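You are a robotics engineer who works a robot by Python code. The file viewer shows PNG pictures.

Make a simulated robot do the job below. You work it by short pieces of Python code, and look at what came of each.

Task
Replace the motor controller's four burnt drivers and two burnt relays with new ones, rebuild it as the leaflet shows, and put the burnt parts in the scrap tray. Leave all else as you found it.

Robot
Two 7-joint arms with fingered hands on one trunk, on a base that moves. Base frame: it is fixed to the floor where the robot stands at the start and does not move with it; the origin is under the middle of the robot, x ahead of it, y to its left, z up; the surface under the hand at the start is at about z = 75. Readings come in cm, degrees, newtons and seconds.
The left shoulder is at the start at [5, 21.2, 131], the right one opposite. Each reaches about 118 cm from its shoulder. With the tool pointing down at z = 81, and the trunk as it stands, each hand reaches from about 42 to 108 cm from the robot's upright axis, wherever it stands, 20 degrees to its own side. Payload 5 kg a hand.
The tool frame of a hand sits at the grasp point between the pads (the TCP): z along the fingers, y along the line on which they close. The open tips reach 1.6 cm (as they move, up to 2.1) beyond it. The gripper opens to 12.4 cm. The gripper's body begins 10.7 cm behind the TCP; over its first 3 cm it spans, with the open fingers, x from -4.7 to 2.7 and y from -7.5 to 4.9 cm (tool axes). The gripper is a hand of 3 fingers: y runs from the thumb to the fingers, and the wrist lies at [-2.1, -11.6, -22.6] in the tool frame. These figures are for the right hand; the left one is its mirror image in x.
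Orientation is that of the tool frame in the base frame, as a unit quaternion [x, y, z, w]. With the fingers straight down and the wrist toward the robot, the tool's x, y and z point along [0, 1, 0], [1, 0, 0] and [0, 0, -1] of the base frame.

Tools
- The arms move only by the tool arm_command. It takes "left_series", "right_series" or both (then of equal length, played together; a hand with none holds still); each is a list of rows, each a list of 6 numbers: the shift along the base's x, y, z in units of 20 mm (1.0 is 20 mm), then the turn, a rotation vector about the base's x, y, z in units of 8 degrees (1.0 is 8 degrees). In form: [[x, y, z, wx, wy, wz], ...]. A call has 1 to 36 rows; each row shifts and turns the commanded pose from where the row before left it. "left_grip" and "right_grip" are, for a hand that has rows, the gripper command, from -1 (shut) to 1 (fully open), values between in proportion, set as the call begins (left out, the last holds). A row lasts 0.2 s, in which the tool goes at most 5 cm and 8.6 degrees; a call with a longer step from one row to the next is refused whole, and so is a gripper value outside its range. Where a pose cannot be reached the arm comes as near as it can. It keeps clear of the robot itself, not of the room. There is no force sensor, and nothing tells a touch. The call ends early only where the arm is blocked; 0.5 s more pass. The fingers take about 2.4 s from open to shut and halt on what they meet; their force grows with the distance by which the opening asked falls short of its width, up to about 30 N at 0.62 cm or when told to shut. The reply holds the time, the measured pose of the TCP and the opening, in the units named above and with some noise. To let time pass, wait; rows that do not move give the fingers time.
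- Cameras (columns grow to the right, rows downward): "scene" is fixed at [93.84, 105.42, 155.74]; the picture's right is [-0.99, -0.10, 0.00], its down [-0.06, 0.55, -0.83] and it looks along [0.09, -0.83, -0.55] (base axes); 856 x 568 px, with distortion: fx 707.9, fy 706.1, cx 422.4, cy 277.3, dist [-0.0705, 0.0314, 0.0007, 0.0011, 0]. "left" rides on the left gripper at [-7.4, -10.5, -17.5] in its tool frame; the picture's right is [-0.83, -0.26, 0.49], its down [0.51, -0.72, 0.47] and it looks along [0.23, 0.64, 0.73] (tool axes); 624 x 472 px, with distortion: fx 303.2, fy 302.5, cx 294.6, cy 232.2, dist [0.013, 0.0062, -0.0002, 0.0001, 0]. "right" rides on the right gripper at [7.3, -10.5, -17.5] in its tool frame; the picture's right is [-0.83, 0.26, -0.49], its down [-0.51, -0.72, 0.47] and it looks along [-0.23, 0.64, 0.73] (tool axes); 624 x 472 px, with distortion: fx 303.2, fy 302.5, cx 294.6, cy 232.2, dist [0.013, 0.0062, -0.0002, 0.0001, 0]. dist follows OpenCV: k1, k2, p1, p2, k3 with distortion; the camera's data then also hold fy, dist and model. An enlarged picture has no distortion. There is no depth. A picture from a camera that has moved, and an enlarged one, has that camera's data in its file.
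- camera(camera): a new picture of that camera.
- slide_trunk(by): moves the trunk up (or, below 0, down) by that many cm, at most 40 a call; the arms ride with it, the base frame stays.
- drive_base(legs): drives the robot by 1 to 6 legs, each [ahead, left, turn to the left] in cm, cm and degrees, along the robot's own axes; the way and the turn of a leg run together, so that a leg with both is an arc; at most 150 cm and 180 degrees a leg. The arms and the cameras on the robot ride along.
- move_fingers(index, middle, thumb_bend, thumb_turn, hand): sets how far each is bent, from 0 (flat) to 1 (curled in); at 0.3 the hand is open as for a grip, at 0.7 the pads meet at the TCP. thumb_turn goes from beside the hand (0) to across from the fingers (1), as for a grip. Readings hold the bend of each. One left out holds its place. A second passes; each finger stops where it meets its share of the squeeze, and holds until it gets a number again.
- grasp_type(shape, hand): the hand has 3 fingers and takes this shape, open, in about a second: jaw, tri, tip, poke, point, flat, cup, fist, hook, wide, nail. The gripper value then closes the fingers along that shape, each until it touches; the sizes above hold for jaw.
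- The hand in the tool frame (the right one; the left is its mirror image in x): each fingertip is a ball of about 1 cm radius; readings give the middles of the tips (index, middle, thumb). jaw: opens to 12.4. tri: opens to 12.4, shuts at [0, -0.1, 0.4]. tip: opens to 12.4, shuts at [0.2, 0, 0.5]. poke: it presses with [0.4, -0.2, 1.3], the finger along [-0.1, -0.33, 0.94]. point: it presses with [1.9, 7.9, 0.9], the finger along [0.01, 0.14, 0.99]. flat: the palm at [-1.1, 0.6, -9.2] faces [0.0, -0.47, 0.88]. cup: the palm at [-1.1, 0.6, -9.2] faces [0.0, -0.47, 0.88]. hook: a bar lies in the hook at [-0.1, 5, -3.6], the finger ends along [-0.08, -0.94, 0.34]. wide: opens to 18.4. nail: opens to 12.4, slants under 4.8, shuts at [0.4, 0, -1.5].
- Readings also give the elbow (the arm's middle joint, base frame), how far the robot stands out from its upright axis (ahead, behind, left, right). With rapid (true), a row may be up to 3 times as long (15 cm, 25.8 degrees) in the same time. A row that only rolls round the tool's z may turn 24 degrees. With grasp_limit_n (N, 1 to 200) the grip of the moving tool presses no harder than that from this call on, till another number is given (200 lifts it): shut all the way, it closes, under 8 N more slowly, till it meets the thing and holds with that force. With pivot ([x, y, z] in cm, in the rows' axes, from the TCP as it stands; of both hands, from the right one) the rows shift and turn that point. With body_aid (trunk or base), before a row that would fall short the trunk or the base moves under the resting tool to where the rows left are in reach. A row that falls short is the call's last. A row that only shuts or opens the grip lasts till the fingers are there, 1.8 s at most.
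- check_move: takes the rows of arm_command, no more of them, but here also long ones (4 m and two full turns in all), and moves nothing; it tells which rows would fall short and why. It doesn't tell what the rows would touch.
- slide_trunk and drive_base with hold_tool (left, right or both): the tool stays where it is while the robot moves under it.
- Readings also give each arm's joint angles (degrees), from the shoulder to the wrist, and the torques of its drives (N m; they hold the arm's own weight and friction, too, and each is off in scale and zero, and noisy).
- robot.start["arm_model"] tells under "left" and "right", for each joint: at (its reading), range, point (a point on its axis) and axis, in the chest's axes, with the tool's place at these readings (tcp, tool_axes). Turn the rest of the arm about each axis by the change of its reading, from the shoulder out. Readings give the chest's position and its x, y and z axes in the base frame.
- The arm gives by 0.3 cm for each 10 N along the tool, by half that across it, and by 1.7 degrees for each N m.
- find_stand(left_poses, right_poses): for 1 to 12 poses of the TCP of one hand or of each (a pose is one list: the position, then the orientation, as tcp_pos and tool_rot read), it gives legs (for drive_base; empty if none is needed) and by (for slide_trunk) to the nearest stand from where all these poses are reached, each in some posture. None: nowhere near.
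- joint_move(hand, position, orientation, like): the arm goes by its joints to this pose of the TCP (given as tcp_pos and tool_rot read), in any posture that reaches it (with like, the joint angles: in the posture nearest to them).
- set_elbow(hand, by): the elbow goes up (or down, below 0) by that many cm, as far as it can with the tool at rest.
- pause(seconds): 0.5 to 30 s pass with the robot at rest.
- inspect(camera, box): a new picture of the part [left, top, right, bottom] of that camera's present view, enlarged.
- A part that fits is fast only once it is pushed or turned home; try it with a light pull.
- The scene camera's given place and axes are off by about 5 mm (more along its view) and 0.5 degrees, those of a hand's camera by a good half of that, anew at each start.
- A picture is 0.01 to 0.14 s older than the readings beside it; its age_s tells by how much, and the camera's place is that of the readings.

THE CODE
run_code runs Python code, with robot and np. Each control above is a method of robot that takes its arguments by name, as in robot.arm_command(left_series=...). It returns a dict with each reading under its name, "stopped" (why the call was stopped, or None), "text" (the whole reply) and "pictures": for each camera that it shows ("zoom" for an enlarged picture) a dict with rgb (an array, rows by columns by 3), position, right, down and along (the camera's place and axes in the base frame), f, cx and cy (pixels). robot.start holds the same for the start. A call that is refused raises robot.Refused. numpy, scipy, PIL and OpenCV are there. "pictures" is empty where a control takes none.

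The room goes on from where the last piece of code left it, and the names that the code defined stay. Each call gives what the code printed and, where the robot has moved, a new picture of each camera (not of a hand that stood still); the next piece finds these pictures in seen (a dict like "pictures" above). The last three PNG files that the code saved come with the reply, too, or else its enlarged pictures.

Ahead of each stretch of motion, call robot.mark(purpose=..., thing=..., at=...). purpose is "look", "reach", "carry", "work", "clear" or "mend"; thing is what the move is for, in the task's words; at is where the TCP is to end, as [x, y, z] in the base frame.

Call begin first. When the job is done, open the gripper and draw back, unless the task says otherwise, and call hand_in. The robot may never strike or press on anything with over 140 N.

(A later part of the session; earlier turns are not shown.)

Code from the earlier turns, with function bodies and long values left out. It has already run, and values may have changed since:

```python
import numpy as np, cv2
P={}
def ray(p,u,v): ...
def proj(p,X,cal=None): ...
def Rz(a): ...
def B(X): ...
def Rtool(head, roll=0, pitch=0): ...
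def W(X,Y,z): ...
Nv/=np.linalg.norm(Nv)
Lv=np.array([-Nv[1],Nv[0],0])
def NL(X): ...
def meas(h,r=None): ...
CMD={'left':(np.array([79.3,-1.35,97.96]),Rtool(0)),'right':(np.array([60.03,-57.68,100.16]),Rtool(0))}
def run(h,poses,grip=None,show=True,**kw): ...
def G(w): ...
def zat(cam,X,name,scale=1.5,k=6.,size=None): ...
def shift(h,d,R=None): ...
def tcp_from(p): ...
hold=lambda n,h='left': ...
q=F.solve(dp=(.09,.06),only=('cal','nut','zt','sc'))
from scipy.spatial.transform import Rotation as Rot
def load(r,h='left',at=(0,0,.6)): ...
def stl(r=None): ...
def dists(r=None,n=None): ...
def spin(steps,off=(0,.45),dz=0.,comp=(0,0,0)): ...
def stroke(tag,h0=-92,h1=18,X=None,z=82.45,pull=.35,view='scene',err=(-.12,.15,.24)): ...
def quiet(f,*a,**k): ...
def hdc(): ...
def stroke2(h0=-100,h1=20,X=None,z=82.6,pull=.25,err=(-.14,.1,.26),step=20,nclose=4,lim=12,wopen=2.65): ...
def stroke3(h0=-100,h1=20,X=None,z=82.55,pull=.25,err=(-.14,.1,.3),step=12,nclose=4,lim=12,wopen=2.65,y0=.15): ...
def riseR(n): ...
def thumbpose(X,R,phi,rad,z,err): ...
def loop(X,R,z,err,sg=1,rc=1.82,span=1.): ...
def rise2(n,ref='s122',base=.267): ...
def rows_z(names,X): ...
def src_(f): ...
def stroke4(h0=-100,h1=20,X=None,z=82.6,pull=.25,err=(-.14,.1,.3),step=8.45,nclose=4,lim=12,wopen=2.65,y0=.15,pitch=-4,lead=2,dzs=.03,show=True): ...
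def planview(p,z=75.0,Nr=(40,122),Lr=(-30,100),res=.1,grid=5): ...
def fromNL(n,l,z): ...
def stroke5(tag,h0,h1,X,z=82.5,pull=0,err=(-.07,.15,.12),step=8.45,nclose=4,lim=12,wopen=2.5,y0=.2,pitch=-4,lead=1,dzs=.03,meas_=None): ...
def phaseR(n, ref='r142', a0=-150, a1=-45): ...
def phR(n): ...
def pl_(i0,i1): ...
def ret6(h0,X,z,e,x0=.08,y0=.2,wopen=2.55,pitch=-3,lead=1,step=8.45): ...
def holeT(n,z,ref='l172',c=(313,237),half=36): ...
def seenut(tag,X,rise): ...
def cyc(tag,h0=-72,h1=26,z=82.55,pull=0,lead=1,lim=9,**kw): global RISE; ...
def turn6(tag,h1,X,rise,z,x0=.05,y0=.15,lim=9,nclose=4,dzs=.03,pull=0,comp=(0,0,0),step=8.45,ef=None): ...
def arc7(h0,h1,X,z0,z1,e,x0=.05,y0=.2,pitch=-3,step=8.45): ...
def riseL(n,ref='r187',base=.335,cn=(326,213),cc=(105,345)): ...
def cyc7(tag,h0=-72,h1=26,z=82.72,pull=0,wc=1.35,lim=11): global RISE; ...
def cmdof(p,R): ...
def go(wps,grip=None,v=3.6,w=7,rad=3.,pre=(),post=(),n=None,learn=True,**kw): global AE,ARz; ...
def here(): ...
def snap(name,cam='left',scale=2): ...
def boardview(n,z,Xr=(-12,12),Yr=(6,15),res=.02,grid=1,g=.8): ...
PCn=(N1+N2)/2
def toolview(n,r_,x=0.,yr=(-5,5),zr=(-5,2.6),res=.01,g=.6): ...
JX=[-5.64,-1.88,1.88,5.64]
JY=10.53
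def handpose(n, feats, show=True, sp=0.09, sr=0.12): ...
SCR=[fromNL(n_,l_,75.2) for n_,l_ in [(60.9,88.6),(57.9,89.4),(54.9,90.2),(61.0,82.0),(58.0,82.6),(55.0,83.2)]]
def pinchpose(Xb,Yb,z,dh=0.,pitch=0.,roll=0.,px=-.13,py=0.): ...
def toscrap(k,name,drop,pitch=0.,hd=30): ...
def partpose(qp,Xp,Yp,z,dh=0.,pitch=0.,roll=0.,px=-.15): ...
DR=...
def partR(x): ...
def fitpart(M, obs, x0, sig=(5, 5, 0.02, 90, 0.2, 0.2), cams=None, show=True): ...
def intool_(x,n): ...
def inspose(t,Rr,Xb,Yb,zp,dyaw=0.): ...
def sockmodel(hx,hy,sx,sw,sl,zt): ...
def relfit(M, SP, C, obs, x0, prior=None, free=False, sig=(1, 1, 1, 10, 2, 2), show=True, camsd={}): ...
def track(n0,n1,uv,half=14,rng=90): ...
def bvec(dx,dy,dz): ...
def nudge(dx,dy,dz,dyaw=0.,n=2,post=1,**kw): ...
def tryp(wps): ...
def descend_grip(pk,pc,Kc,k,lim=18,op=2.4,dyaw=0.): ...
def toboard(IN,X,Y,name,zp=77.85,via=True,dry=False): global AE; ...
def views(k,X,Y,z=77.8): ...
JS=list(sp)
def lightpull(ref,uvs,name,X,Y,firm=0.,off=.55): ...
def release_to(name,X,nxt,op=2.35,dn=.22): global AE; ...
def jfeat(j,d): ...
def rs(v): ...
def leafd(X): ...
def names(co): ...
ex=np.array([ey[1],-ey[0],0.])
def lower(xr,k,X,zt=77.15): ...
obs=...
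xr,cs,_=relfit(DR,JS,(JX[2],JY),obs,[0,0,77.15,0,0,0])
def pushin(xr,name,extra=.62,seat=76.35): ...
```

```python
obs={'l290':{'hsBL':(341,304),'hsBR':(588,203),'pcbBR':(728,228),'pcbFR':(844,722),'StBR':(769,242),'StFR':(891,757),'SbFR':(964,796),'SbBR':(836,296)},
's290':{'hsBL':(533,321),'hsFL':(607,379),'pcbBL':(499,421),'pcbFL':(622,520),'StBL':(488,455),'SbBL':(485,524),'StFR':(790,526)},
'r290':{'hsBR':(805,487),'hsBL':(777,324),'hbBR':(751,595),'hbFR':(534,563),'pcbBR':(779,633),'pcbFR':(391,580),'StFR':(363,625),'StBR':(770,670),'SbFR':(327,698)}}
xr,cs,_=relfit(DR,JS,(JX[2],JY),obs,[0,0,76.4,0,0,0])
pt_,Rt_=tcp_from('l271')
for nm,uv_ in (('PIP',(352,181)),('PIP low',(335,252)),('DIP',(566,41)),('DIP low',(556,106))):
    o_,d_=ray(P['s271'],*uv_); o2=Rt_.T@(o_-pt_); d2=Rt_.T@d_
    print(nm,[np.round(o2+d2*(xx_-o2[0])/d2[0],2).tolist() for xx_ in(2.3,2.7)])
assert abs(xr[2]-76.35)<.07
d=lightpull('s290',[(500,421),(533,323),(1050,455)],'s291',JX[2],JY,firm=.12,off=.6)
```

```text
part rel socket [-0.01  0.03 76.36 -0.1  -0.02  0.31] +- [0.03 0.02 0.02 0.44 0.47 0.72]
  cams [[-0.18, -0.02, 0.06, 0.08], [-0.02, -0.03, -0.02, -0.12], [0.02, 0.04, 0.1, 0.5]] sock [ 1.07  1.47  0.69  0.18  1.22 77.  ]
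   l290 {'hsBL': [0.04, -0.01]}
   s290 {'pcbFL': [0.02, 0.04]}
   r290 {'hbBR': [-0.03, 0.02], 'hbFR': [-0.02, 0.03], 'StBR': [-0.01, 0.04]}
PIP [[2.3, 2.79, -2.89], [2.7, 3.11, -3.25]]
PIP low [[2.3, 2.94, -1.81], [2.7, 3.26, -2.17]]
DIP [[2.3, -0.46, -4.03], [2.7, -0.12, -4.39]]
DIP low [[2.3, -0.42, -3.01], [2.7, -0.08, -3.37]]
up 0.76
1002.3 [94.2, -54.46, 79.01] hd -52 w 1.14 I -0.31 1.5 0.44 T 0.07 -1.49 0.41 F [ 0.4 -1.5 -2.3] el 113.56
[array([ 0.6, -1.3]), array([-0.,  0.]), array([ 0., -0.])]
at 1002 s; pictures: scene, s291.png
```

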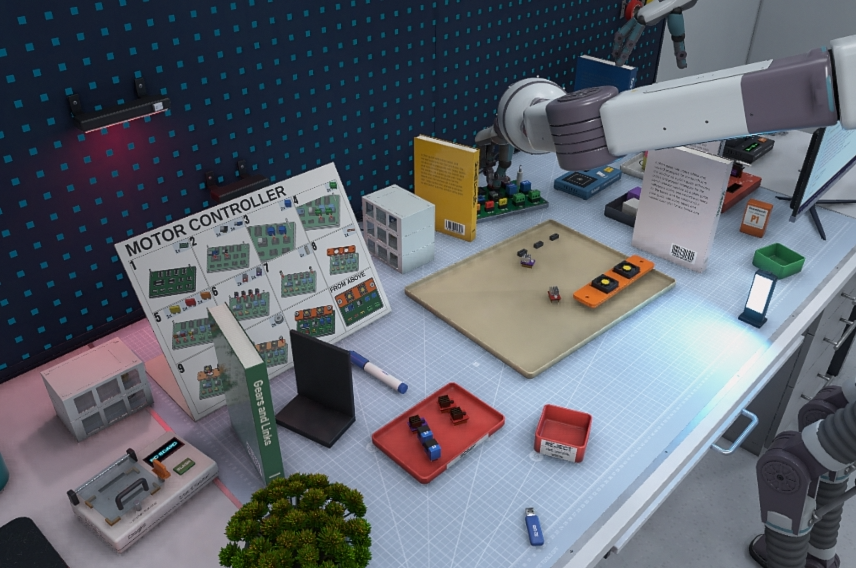

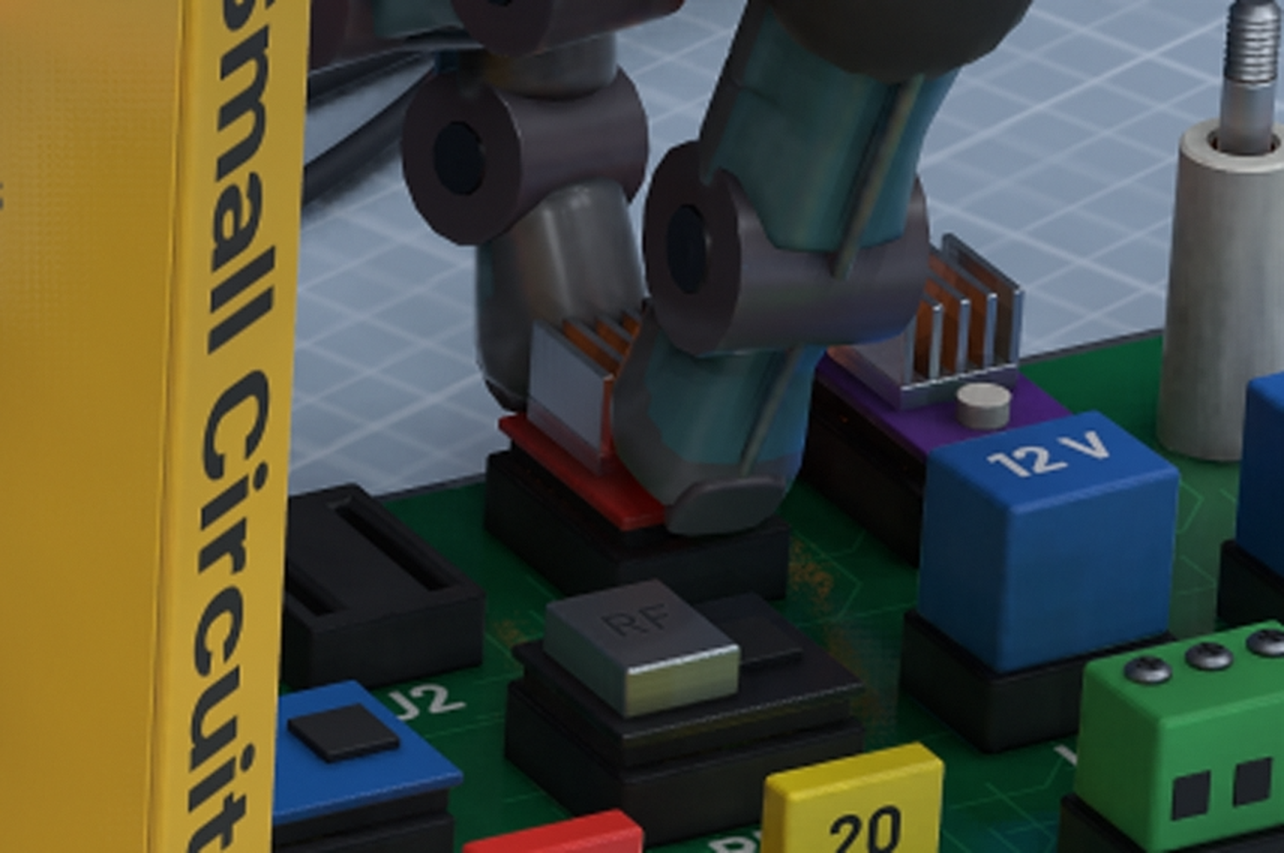

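```python
p0,R0=here()
robot.mark(purpose='clear',thing='new red driver',at=list(np.round(p0+[0,0,2.8],1)))
r=quiet(run,'left',[shift('left',[0,0,-.15])]*3,grip=G(2.55),show=False); stl()
AE=np.array([.05,.28,-.48]); p0,R0=here()
pk,Rk=pinchpose(JX[0]+.08,JY+.45,79.02,7,0,px=-.1)
robot.mark(purpose='reach',thing='burnt driver J1',at=list(np.round(pk,1)))
r=go([(p0+[0,0,3.0],R0),(pk+[0,0,3.2],Rk),(pk+[0,0,1.8],Rk)],v=2.8,rad=.9)
zat('scene',W(JX[2]+1,JY-1,78.5),'s292',1.,12); zat('left',W(JX[0]+1.2,JY-.5,78.),'l292',1.5,5); zat('right',W(JX[0],JY-.5,79),'r292',1.5,8)
```

```text
1004.1 [94.18, -54.47, 78.95] hd -52 w 2.8 I -0.21 2.36 0.43 T 0.04 -2.36 0.28 F [ 0.1 -0.1 -0.2] el 113.4
rows 6 clear (np.float64(2.9), 'wall') row 4 q [ 88.  27. -85.  60.  55. -44.  34.]
   err [ 0.02  0.32 -0.52] [0.21 0.44 0.15]
1005.8 [100.71, -50.57, 80.78] hd -52 w 2.81 I -0.21 2.36 0.43 T 0.04 -2.36 0.28 F [ 0.  -0.3  0.2] el 115.02
at 1006 s; pictures: scene, left, s292.png, l292.png, r292.png
```

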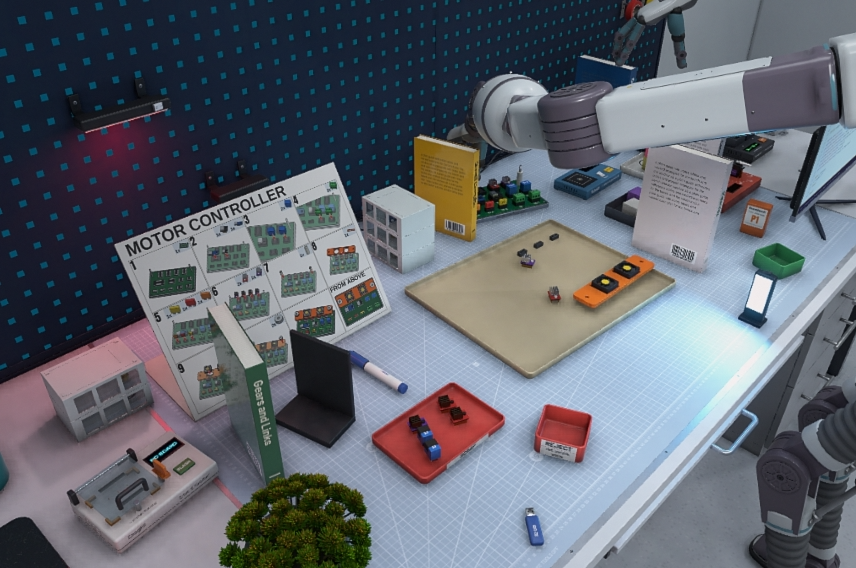

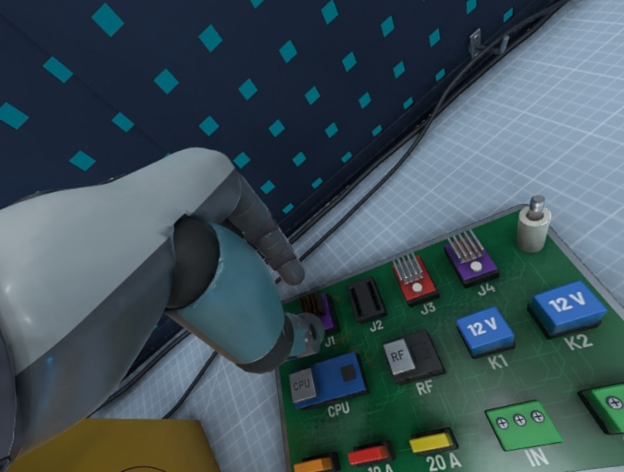

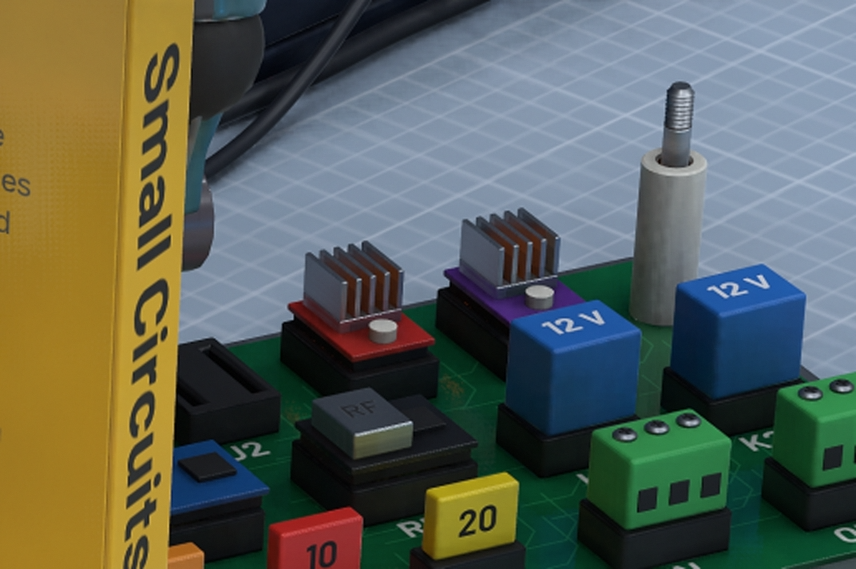

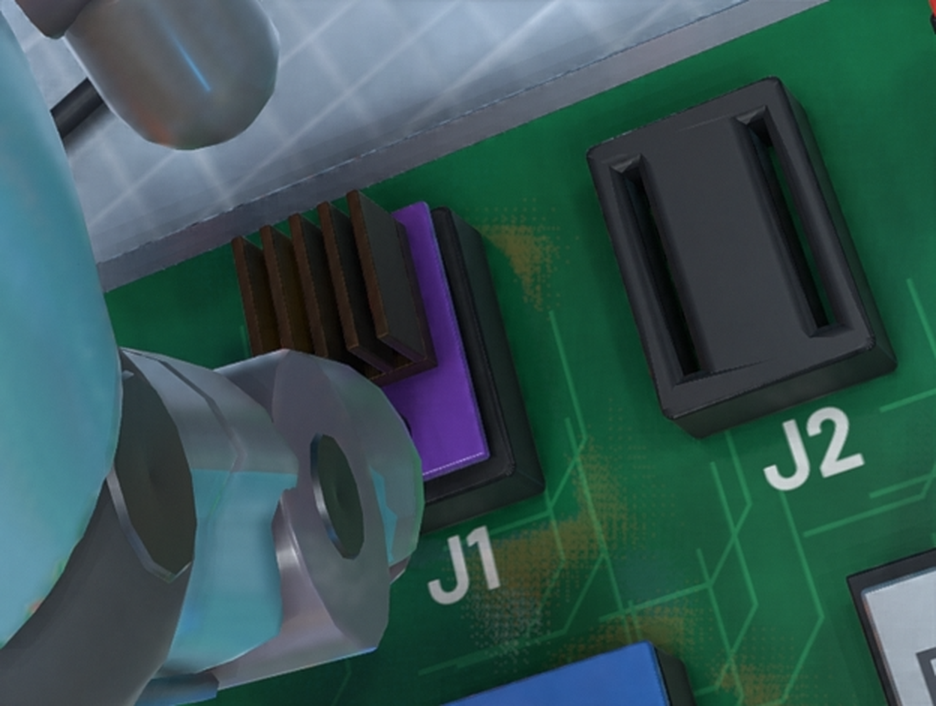

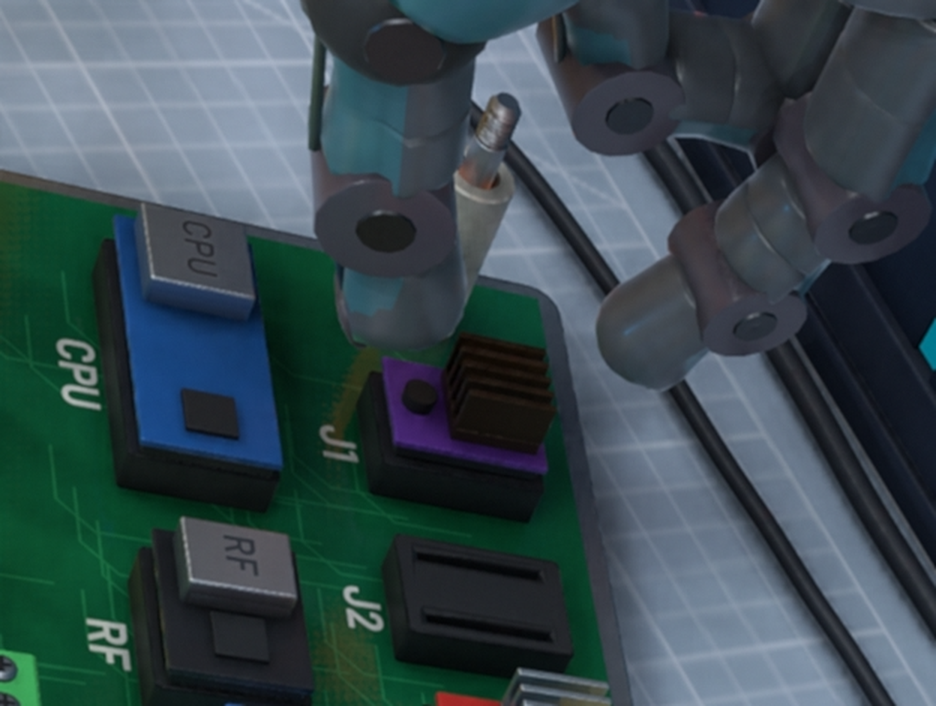

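```python
pt,Rt=handpose('l292',jfeat(0,{'pcbFR':(489,454),'pcbBR':(427,201),'hsFR':(387,333),'hsBR':(358,189),'hsBL':(232,241),'SbFR':(545,491)})+jfeat(1,{'SbFR':(897,367),'SbFL':(696,438),'StBL':(586,151),'StBR':(778,76),'StFL':(670,414)}))
pk,Rk=pinchpose(JX[0],JY+.45,78.97,7,0,px=-.1); d=B(pk)-B(pt); print(d, B(here()[0]))
assert np.abs(d[:2]).max()<.35
p,R=CMD['left']; ps=[(p+bvec(d[0],d[1]*.8,d[2]*f),R) for f in(.4,.8,1)]
r=quiet(run,'left',ps,show=False); stl()
zat('left',W(JX[0]+1.2,JY-.5,78.),'l293',1.5,5); zat('right',W(JX[0],JY,78.5),'r293',1.5,11)
```

```text
corr [ 0.01  0.04 -0.08 -0.02 -0.01  0.01] rms cm 0.02 TCP board [-5.71 10.83 80.79]
[-0.029  0.136 -1.817] [-5.653 10.931 80.792]
1006.8 [100.81, -50.55, 79.03] hd -52 w 2.81 I -0.21 2.36 0.43 T 0.04 -2.36 0.28 F [0.1 0.5 0.5] el 114.31
at 1007 s; pictures: scene, left, l293.png, r293.png
```

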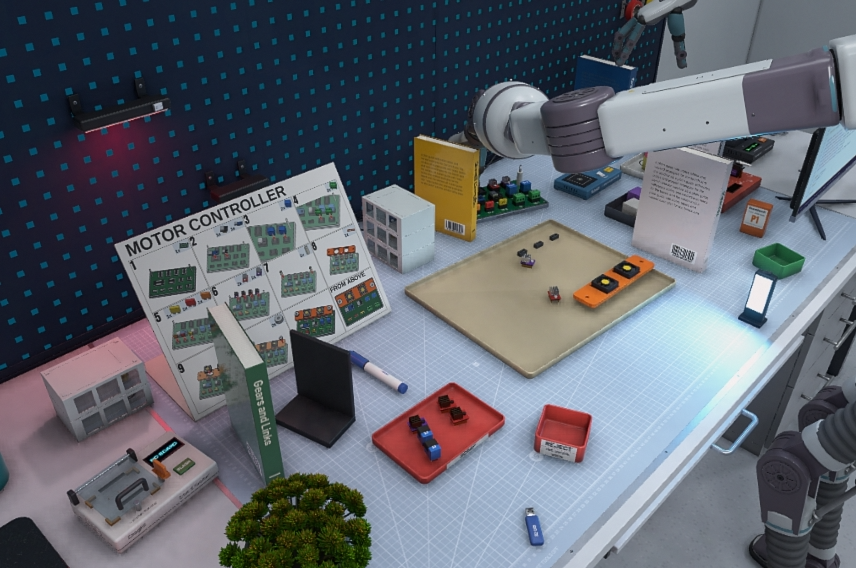

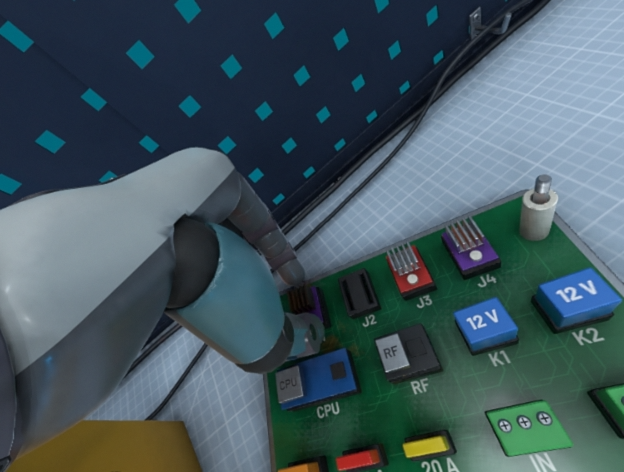

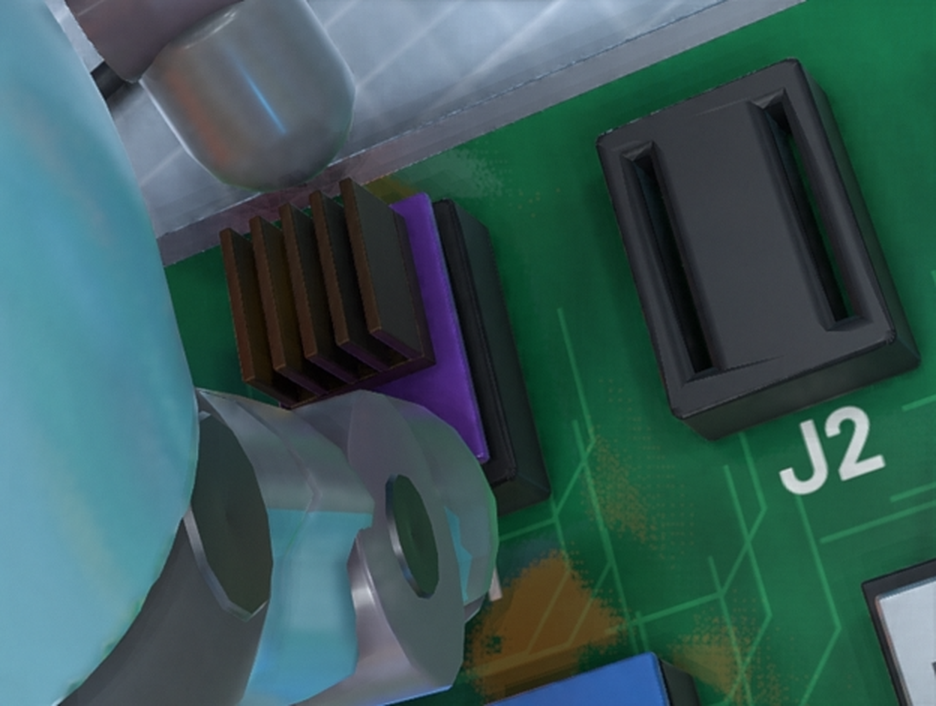

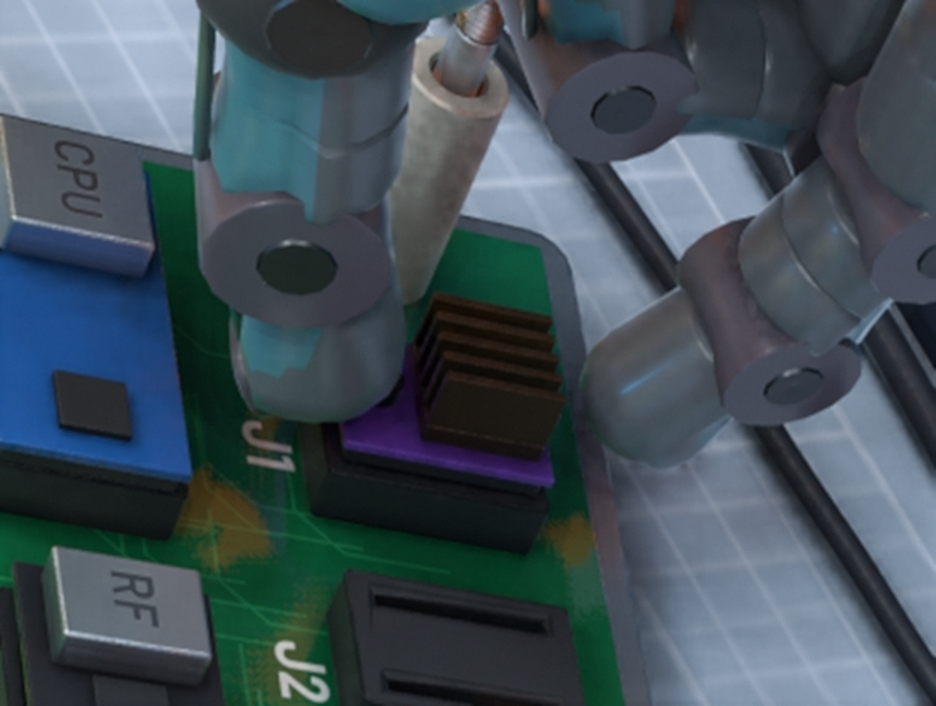

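```python
pt,Rt=handpose('l293',jfeat(0,{'pcbFR':(489,458),'pcbBR':(427,192),'hsFR':(379,329),'hsBR':(351,178),'hsBL':(219,230),'hsFL':(244,382),'SbFR':(550,497)})+jfeat(1,{'SbFR':(921,363),'SbFL':(710,441),'StBL':(597,138),'StBR':(797,57),'StFL':(677,415)}))
pp_=Rt.T@(W(JX[0],JY+.43,76.35+1.85)-pt); print(np.round(pp_,2))
assert abs(pp_[0]+.1)<.15 and .6<pp_[2]<.9 and abs(pp_[1])<.2
r=quiet(run,'left',hold(4),grip=-1,grasp_limit_n=22,show=False); stl()
zat('left',W(JX[0]+1.2,JY-.5,78.),'l294',1.5,5); zat('right',W(JX[0],JY,78.5),'r294',1.5,11)
```

```text
corr [-0.01  0.06 -0.15 -0.03 -0.    0.03] rms cm 0.018 TCP board [-5.74 10.98 78.85]
[-0.1  -0.03  0.65]
1008.7 [101.01, -50.5, 79.18] hd -51 w 1.09 I -0.69 1.41 0.43 T -0.12 -1.61 0.25 F [-2.1  1.   2.4] el 114.02
at 1009 s; pictures: scene, left, l294.png, r294.png
```

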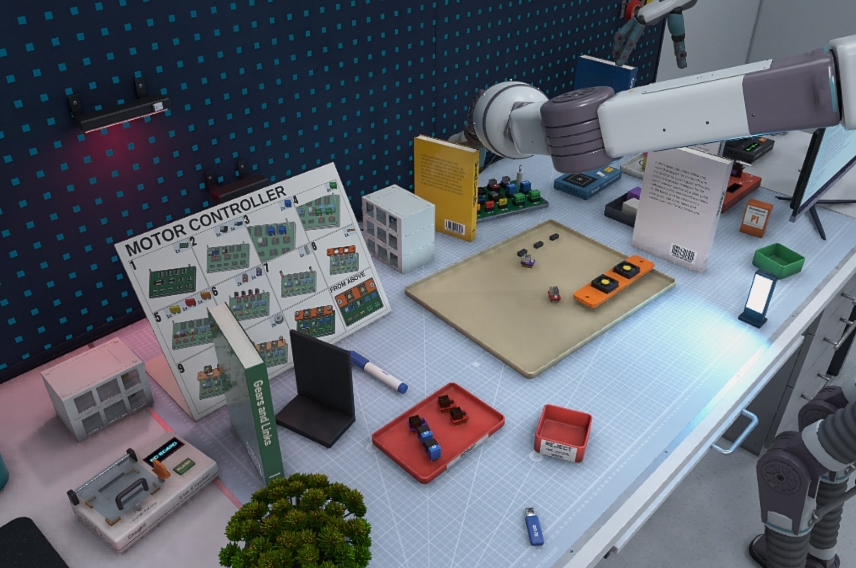

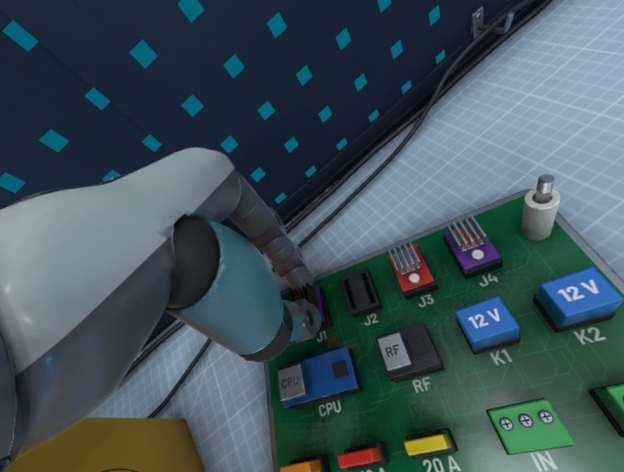

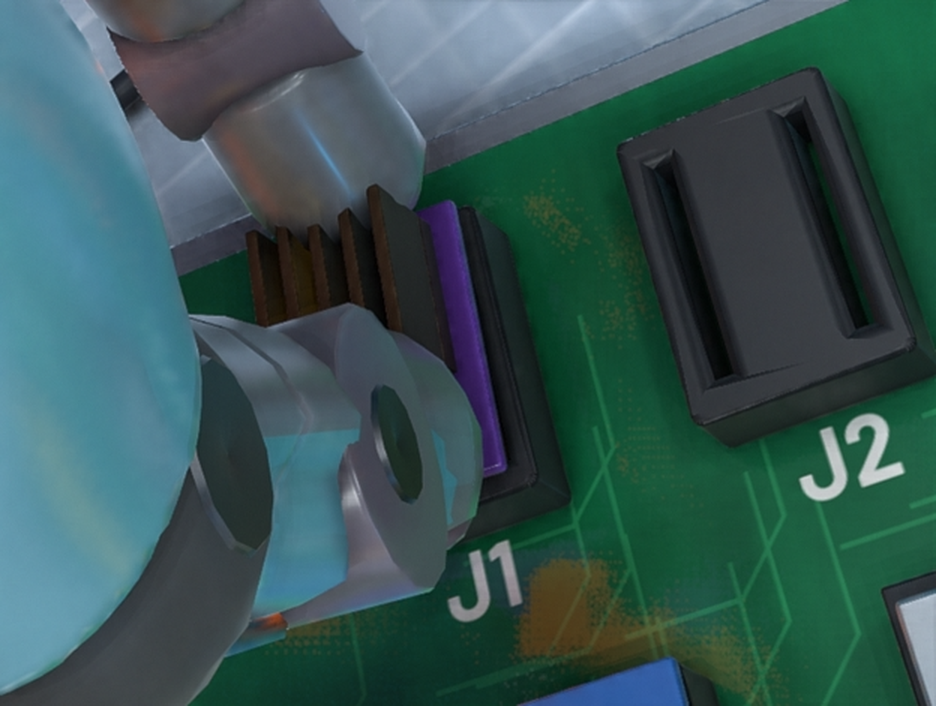

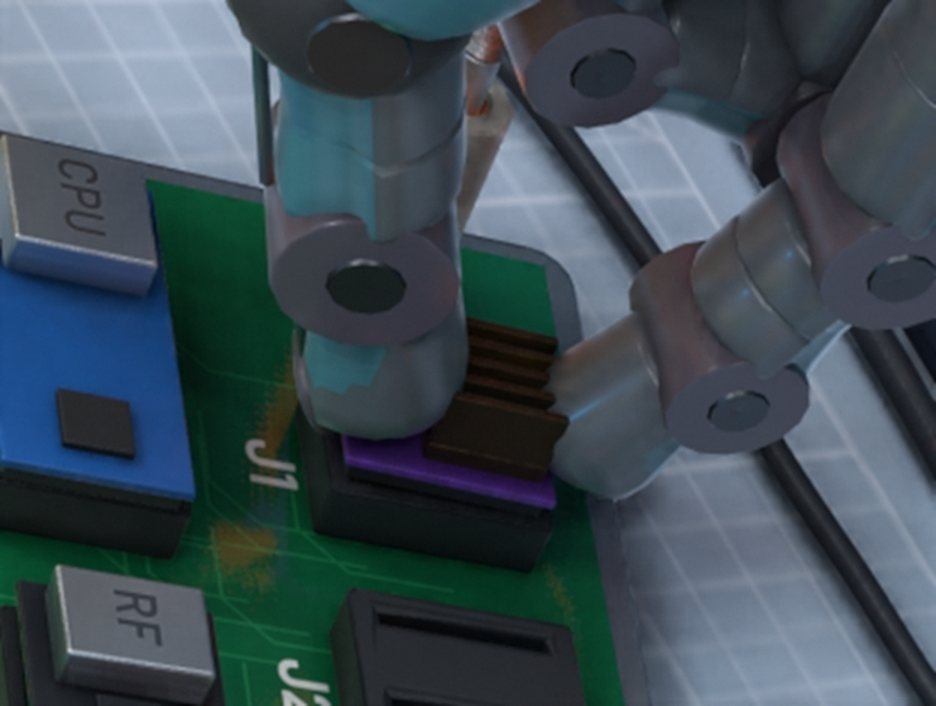

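```python
robot.mark(purpose='work',thing='burnt driver J1',at=list(np.round(here()[0]+[0,0,2],1)))
p,R=CMD['left']; off=p-meas('left')[0]; piv=W(JX[0],JY+.6,76.9)+off; ps=[]
for a,u in((1.5,.35),(3,.85),(3,1.45),(1.5,2.1)):
    Q=Rot.from_rotvec(-ex*np.radians(a)).as_matrix(); ps.append((piv+Q@(p-piv)+bvec(-.15,-.04,u),Q@R))
r=quiet(run,'left',ps,show=False); stl()
zat('scene',W(JX[2]+1,JY-1,78.5),'s295',1.,12); zat('right',W(JX[0],JY,78.5),'r295',1.5,11); zat('left',W(JX[0]+.8,JY-.8,79.),'l295',1.5,5)
print([np.round(track('s277','s295',uv,rng=12)[0]-uv,1) for uv in [(680,95),(655,428),(570,325),(205,465)]])
```

```text
1010.0 [100.74, -50.56, 81.05] hd -52 w 0.95 I -0.35 1.45 0.45 T 0.04 -1.52 0.32 F [-0.2 -0.5  0.1] el 115.37
[array([ 0., -0.]), array([ 0., -0.]), array([-0., -0.]), array([ 0., -0.])]
at 1010 s; pictures: scene, left, s295.png, r295.png, l295.png
```

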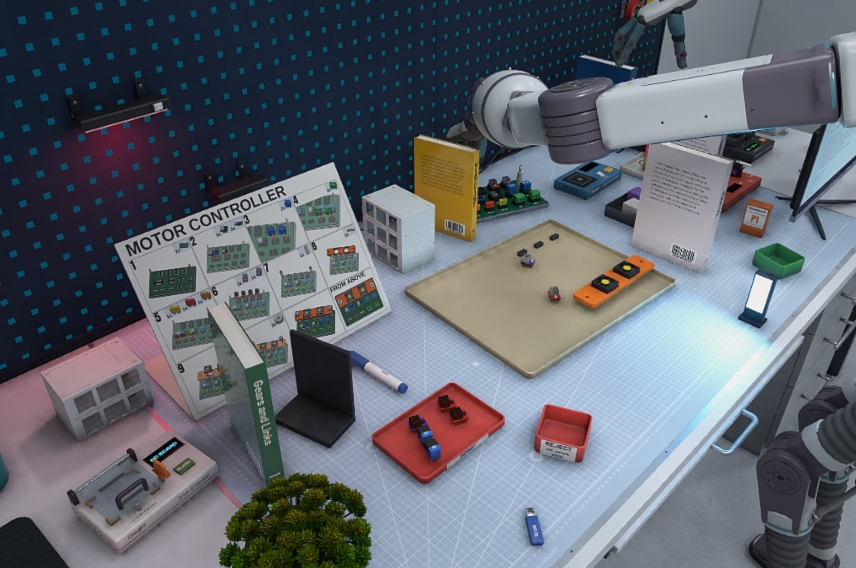

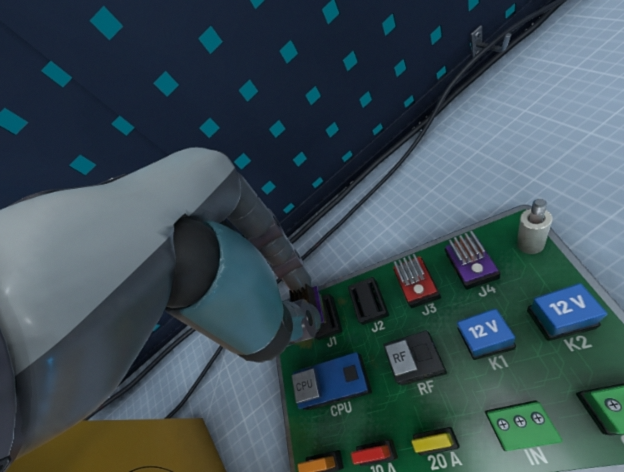

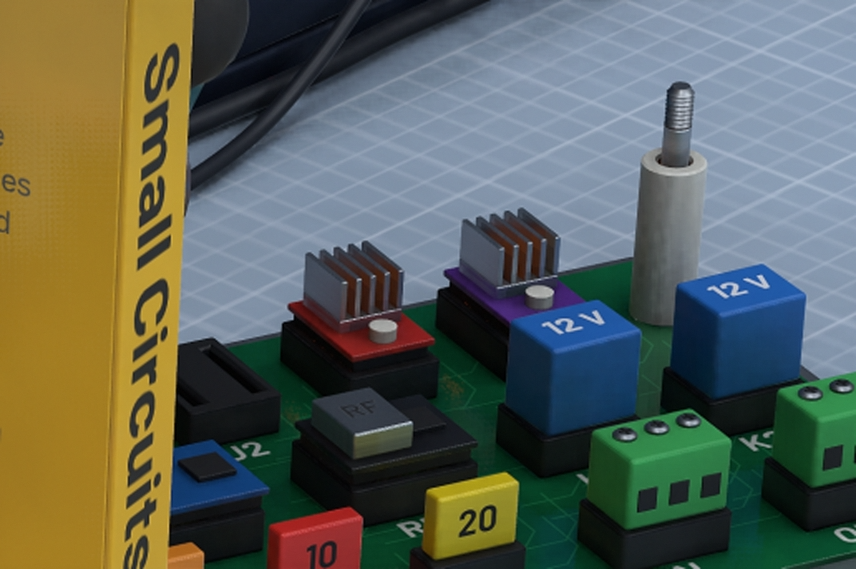

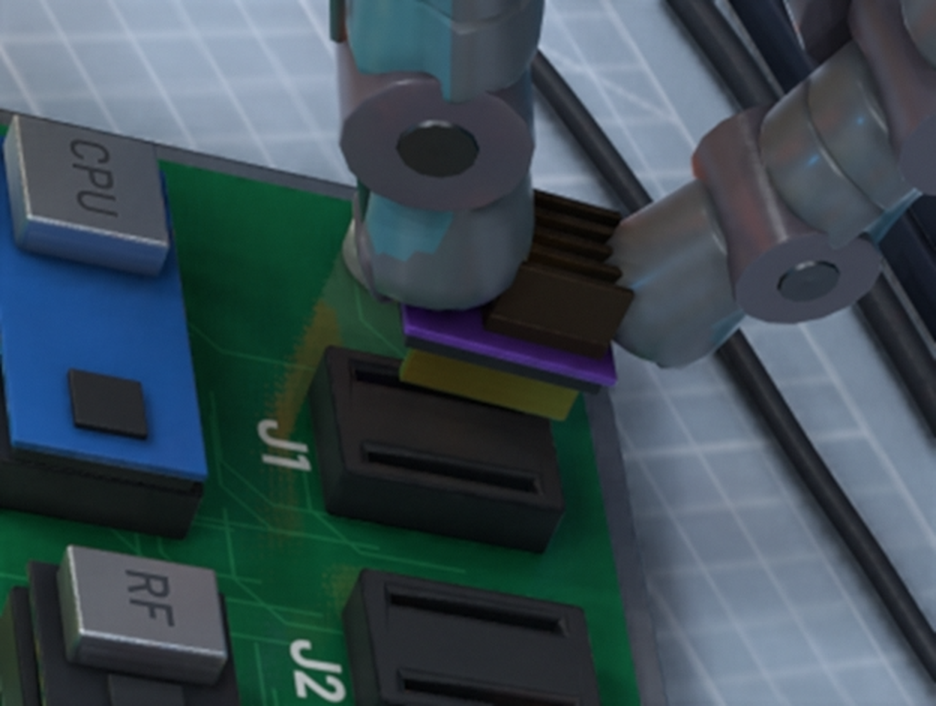

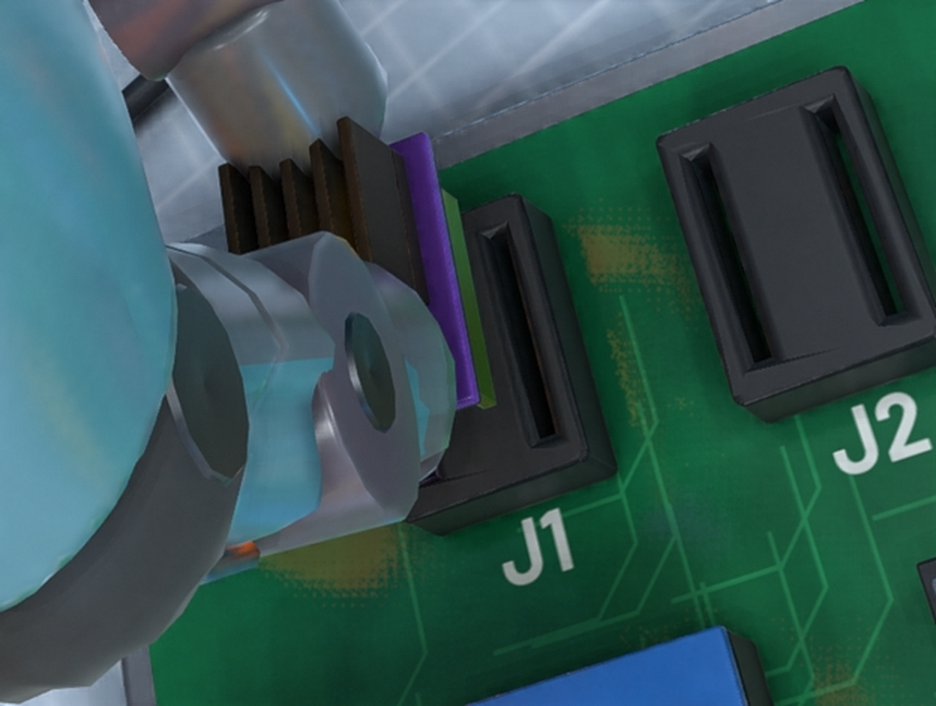

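```python
print(np.round(proj(P['s_scrap4'],np.array([SCR[4],SCR[5]]+[SCR[5]+Rz(30)@np.array([a,b,0]) for a,b in((-3.4,0),(3.4,0),(-1.8,1.1),(1,1.1))])),0))
ps=go([(here()[0]+[0,0,5],here()[1]),(fromNL(84,30,87),Rtool(-40,0,0)),(SCR[5]+[0,0,10]-2*Lv-Nv,Rtool(30)),(SCR[5]+[0,0,2.9],Rtool(30))],v=4.4,rad=5,dry=True)
```

```text
[[426. 350.]
 [504. 434.]
 [640. 389.]
 [366. 481.]
 [600. 444.]
 [486. 482.]]
rows 24 clear (np.float64(2.6), 'wall') row 0 q [ 70.  97. -96. 114.  28. -60. 123.]
at 1010 s; pictures: none, as the robot has not moved
```

```python
r=toscrap(5,'burnt driver J1',2.75,0)
```

```text
rows 24 clear (np.float64(2.6), 'wall') row 0 q [ 70.  97. -96. 114.  28. -60. 123.]
   err [-0.04  0.43 -0.66] [-0.04  0.16  0.19]
1015.3 [95.65, 28.14, 77.92] hd 30 w 1.03 I -0.27 1.26 0.52 T -0.26 -1.6 0.36 F [ 1.4 -0.6 -0.4] el 131.84
1017.0 [95.66, 28.11, 77.94] hd 30 w 2.72 I -0.2 2.33 0.53 T 0.06 -2.47 0.36 F [ 1.3 -0.3 -0.2] el 131.84
at 1017 s; pictures: scene, left, s_scrap5.png
```

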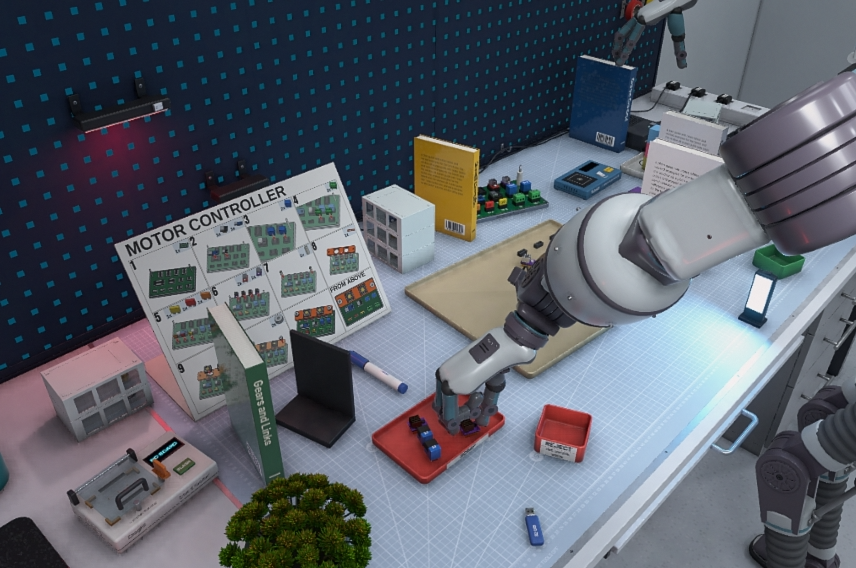

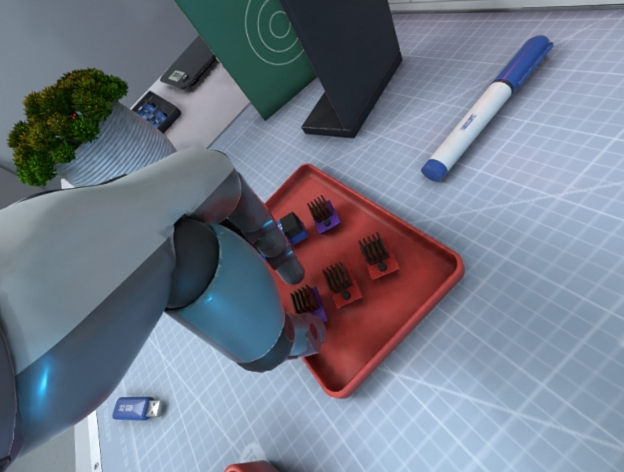

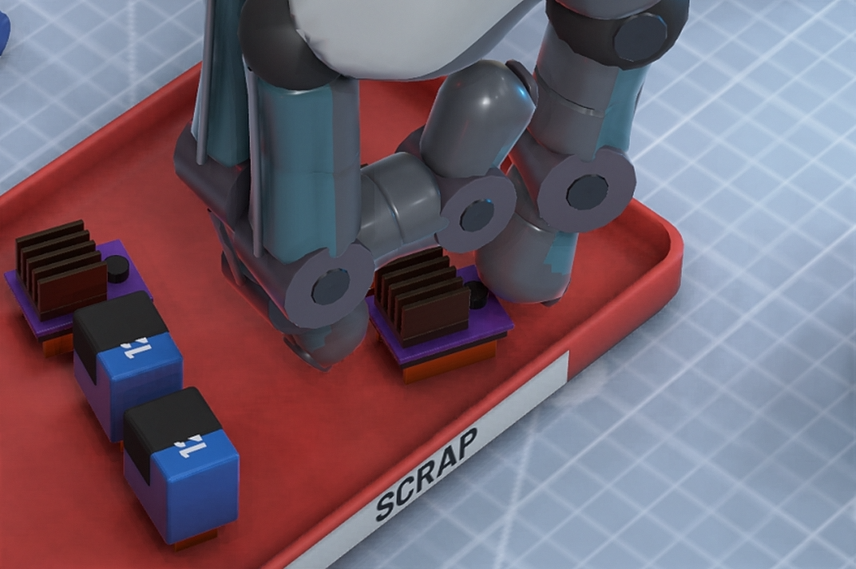

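```python
p0,R0=here(); pk,Rk=partpose(q['R2'],0,.45,77.9,8,0,0,px=-.1)
print('thumb outer',NL(pk+Rk@np.array([0,-3.5,1])),'plate centre',NL(PCn))
robot.mark(purpose='reach',thing='new red driver',at=list(np.round(pk,1)))
r=go([(p0+[0,0,6],R0),(pk+[2,5,8],Rtool(-55)),(pk+[0,0,5.5],Rk),(pk+[0,0,2.0],Rk)],v=4.2,w=8,rad=4)
Kc=np.array([*q['R2'][:2],76.5]); zat('left',Kc,'l296',1.5,6); zat('scene',Kc,'s296',1.,14)
```

```text
thumb outer [65.367 46.5   76.9  ] plate centre [62.292 32.965 76.66 ]
rows 16 clear (np.float64(11.5), 'bookend') row 0 q [ 70.  78. -84. 122.  40. -34.  38.]
   err [ 0.02  0.23 -0.45] [0.09 0.13 0.14]
1020.7 [81.26, -10.12, 80.06] hd -69 w 2.71 I -0.2 2.33 0.53 T 0.06 -2.47 0.36 F [-0.7 -0.8  2.4] el 122.91
at 1021 s; pictures: scene, left, l296.png, s296.png
```

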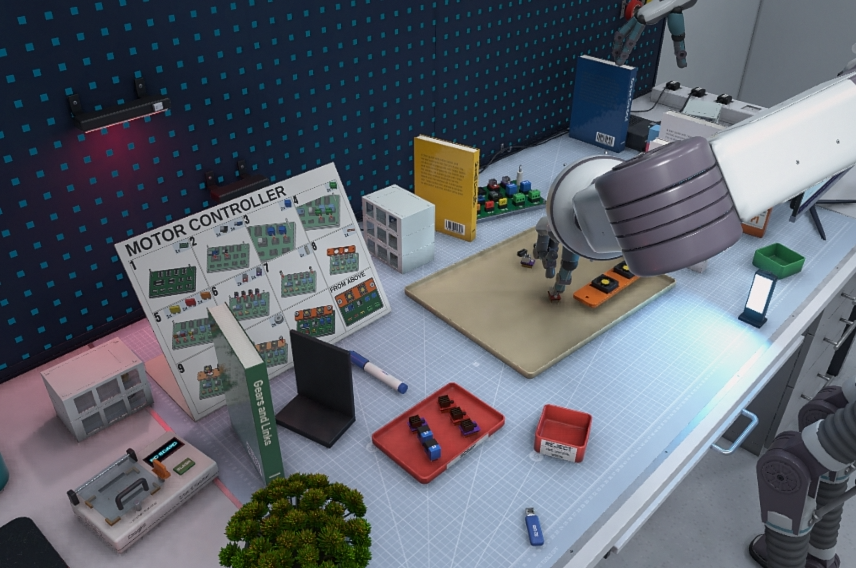

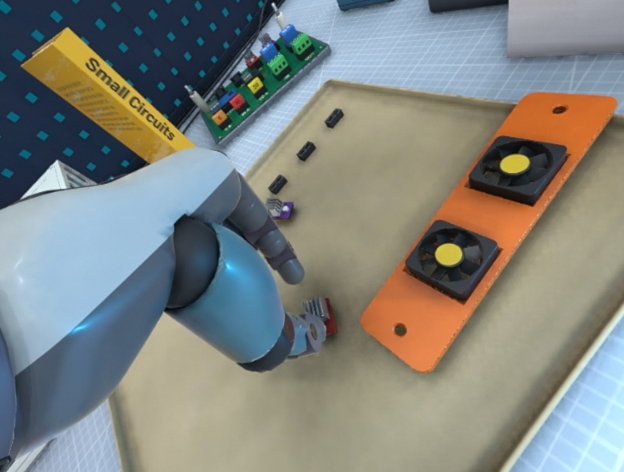

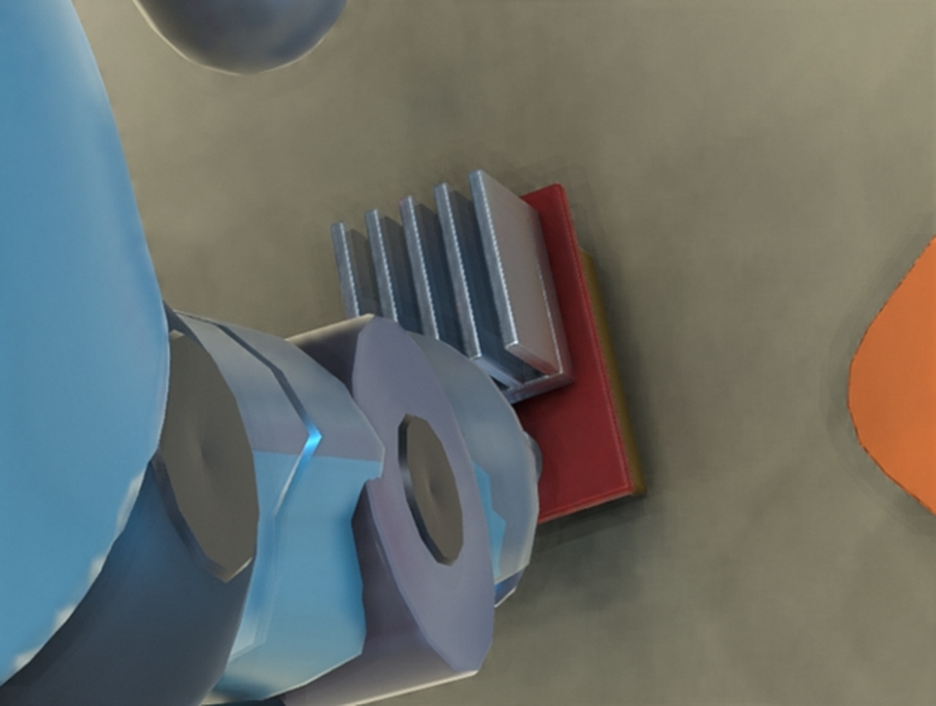

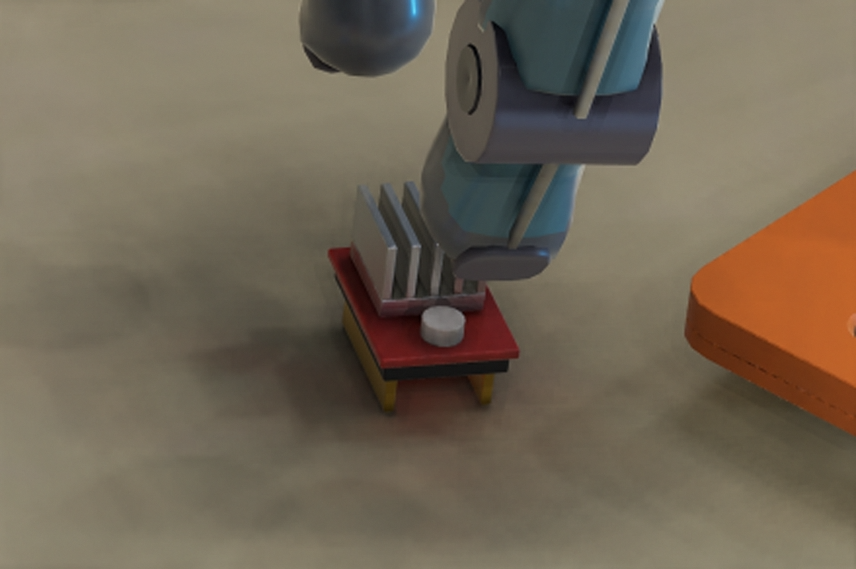

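```python
x=fitpart(DR,{'l296':{'hsBL':(331,226),'hsBR':(481,169),'hsFR':(517,343),'hbFR':(573,381),'pcbBR':(561,182),'pcbFR':(631,488),'pBR':(592,256),'pFR':(646,490)},
 's296':{'hsBL':(357,186),'hsFL':(386,247),'pcbBL':(328,251),'pcbFL':(382,359),'pcbFR':(520,350),'pFL':(385,412),'pFR':(492,404),'trim':(443,319)}},[*q['R2'][:2],75.14,q['R2'][2],0,0])
t,Rr=intool_(x,'l296'); pc,Rc_=tcp_from('l296')
pk,Rk=partpose(np.array([x[0],x[1],x[3]]),0,.43,77.9,8,0,0,px=-.1); print(pk,pk-pc,pk-here()[0])
assert np.abs((pk-pc)[:2]).max()<.45
def descend_grip(pk,pc,Kc,k,lim=18,dyaw=0.):
    d=pk-(pc+here()[0]+meas('left')[0])/3; p,R=CMD['left']
    ps=[(p+d*[1,1,f],Rz(dyaw)@R) for f in(.4,.8,1)]
    r=quiet(run,'left',ps,show=False); stl()
    zat('left',Kc,'l%da'%k,1.5,6)
    assert abs(load(r)[0][2])<4.5
    r=quiet(run,'left',hold(4),grip=-1,grasp_limit_n=lim,show=False); stl()
    zat('left',Kc,'l%d'%k,1.5,6); zat('scene',Kc,'s%d'%k,1.,14)
descend_grip(pk,pc,Kc,297,20)
```

```text
part [  80.96   -9.51   75.14 -166.52   -0.17   -0.06] +- [0.01 0.01 0.02 0.31 0.18 0.18] off [ 0.    0.   -0.06 -0.03] res [[0.01, -0.02, -0.04, -0.01, -0.02, -0.0, 0.04, 0.01, -0.02, -0.0, 0.0, 0.01, 0.0, -0.0, 0.02, 0.01], [0.02, -0.02, 0.05, 0.0, -0.0, -0.01, 0.0, 0.05, -0.01, 0.03, -0.02, -0.02, -0.03, -0.02, 0.0, -0.01]]
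  in tool: pins [ 0.01 -0.53  4.89]  at 2.2 up [ 0.01 -0.53  2.69]  yaw -7.8  up axis [ 0.001  0.    -1.   ]
[81.148 -9.896 77.9  ] [ 0.003  0.131 -2.122] [-0.098  0.175 -2.112]
1021.5 [81.37, -9.95, 77.82] hd -69 w 2.71 I -0.2 2.33 0.53 T 0.06 -2.47 0.36 F [-0.8 -2.1 -0.1] el 121.64
1023.2 [81.34, -9.94, 77.86] hd -69 w 1.2 I -0.27 1.91 0.5 T -0.02 -1.16 0.26 F [-0.9 -1.1  2. ] el 121.64
at 1023 s; pictures: scene, left, l297a.png, l297.png, s297.png
```

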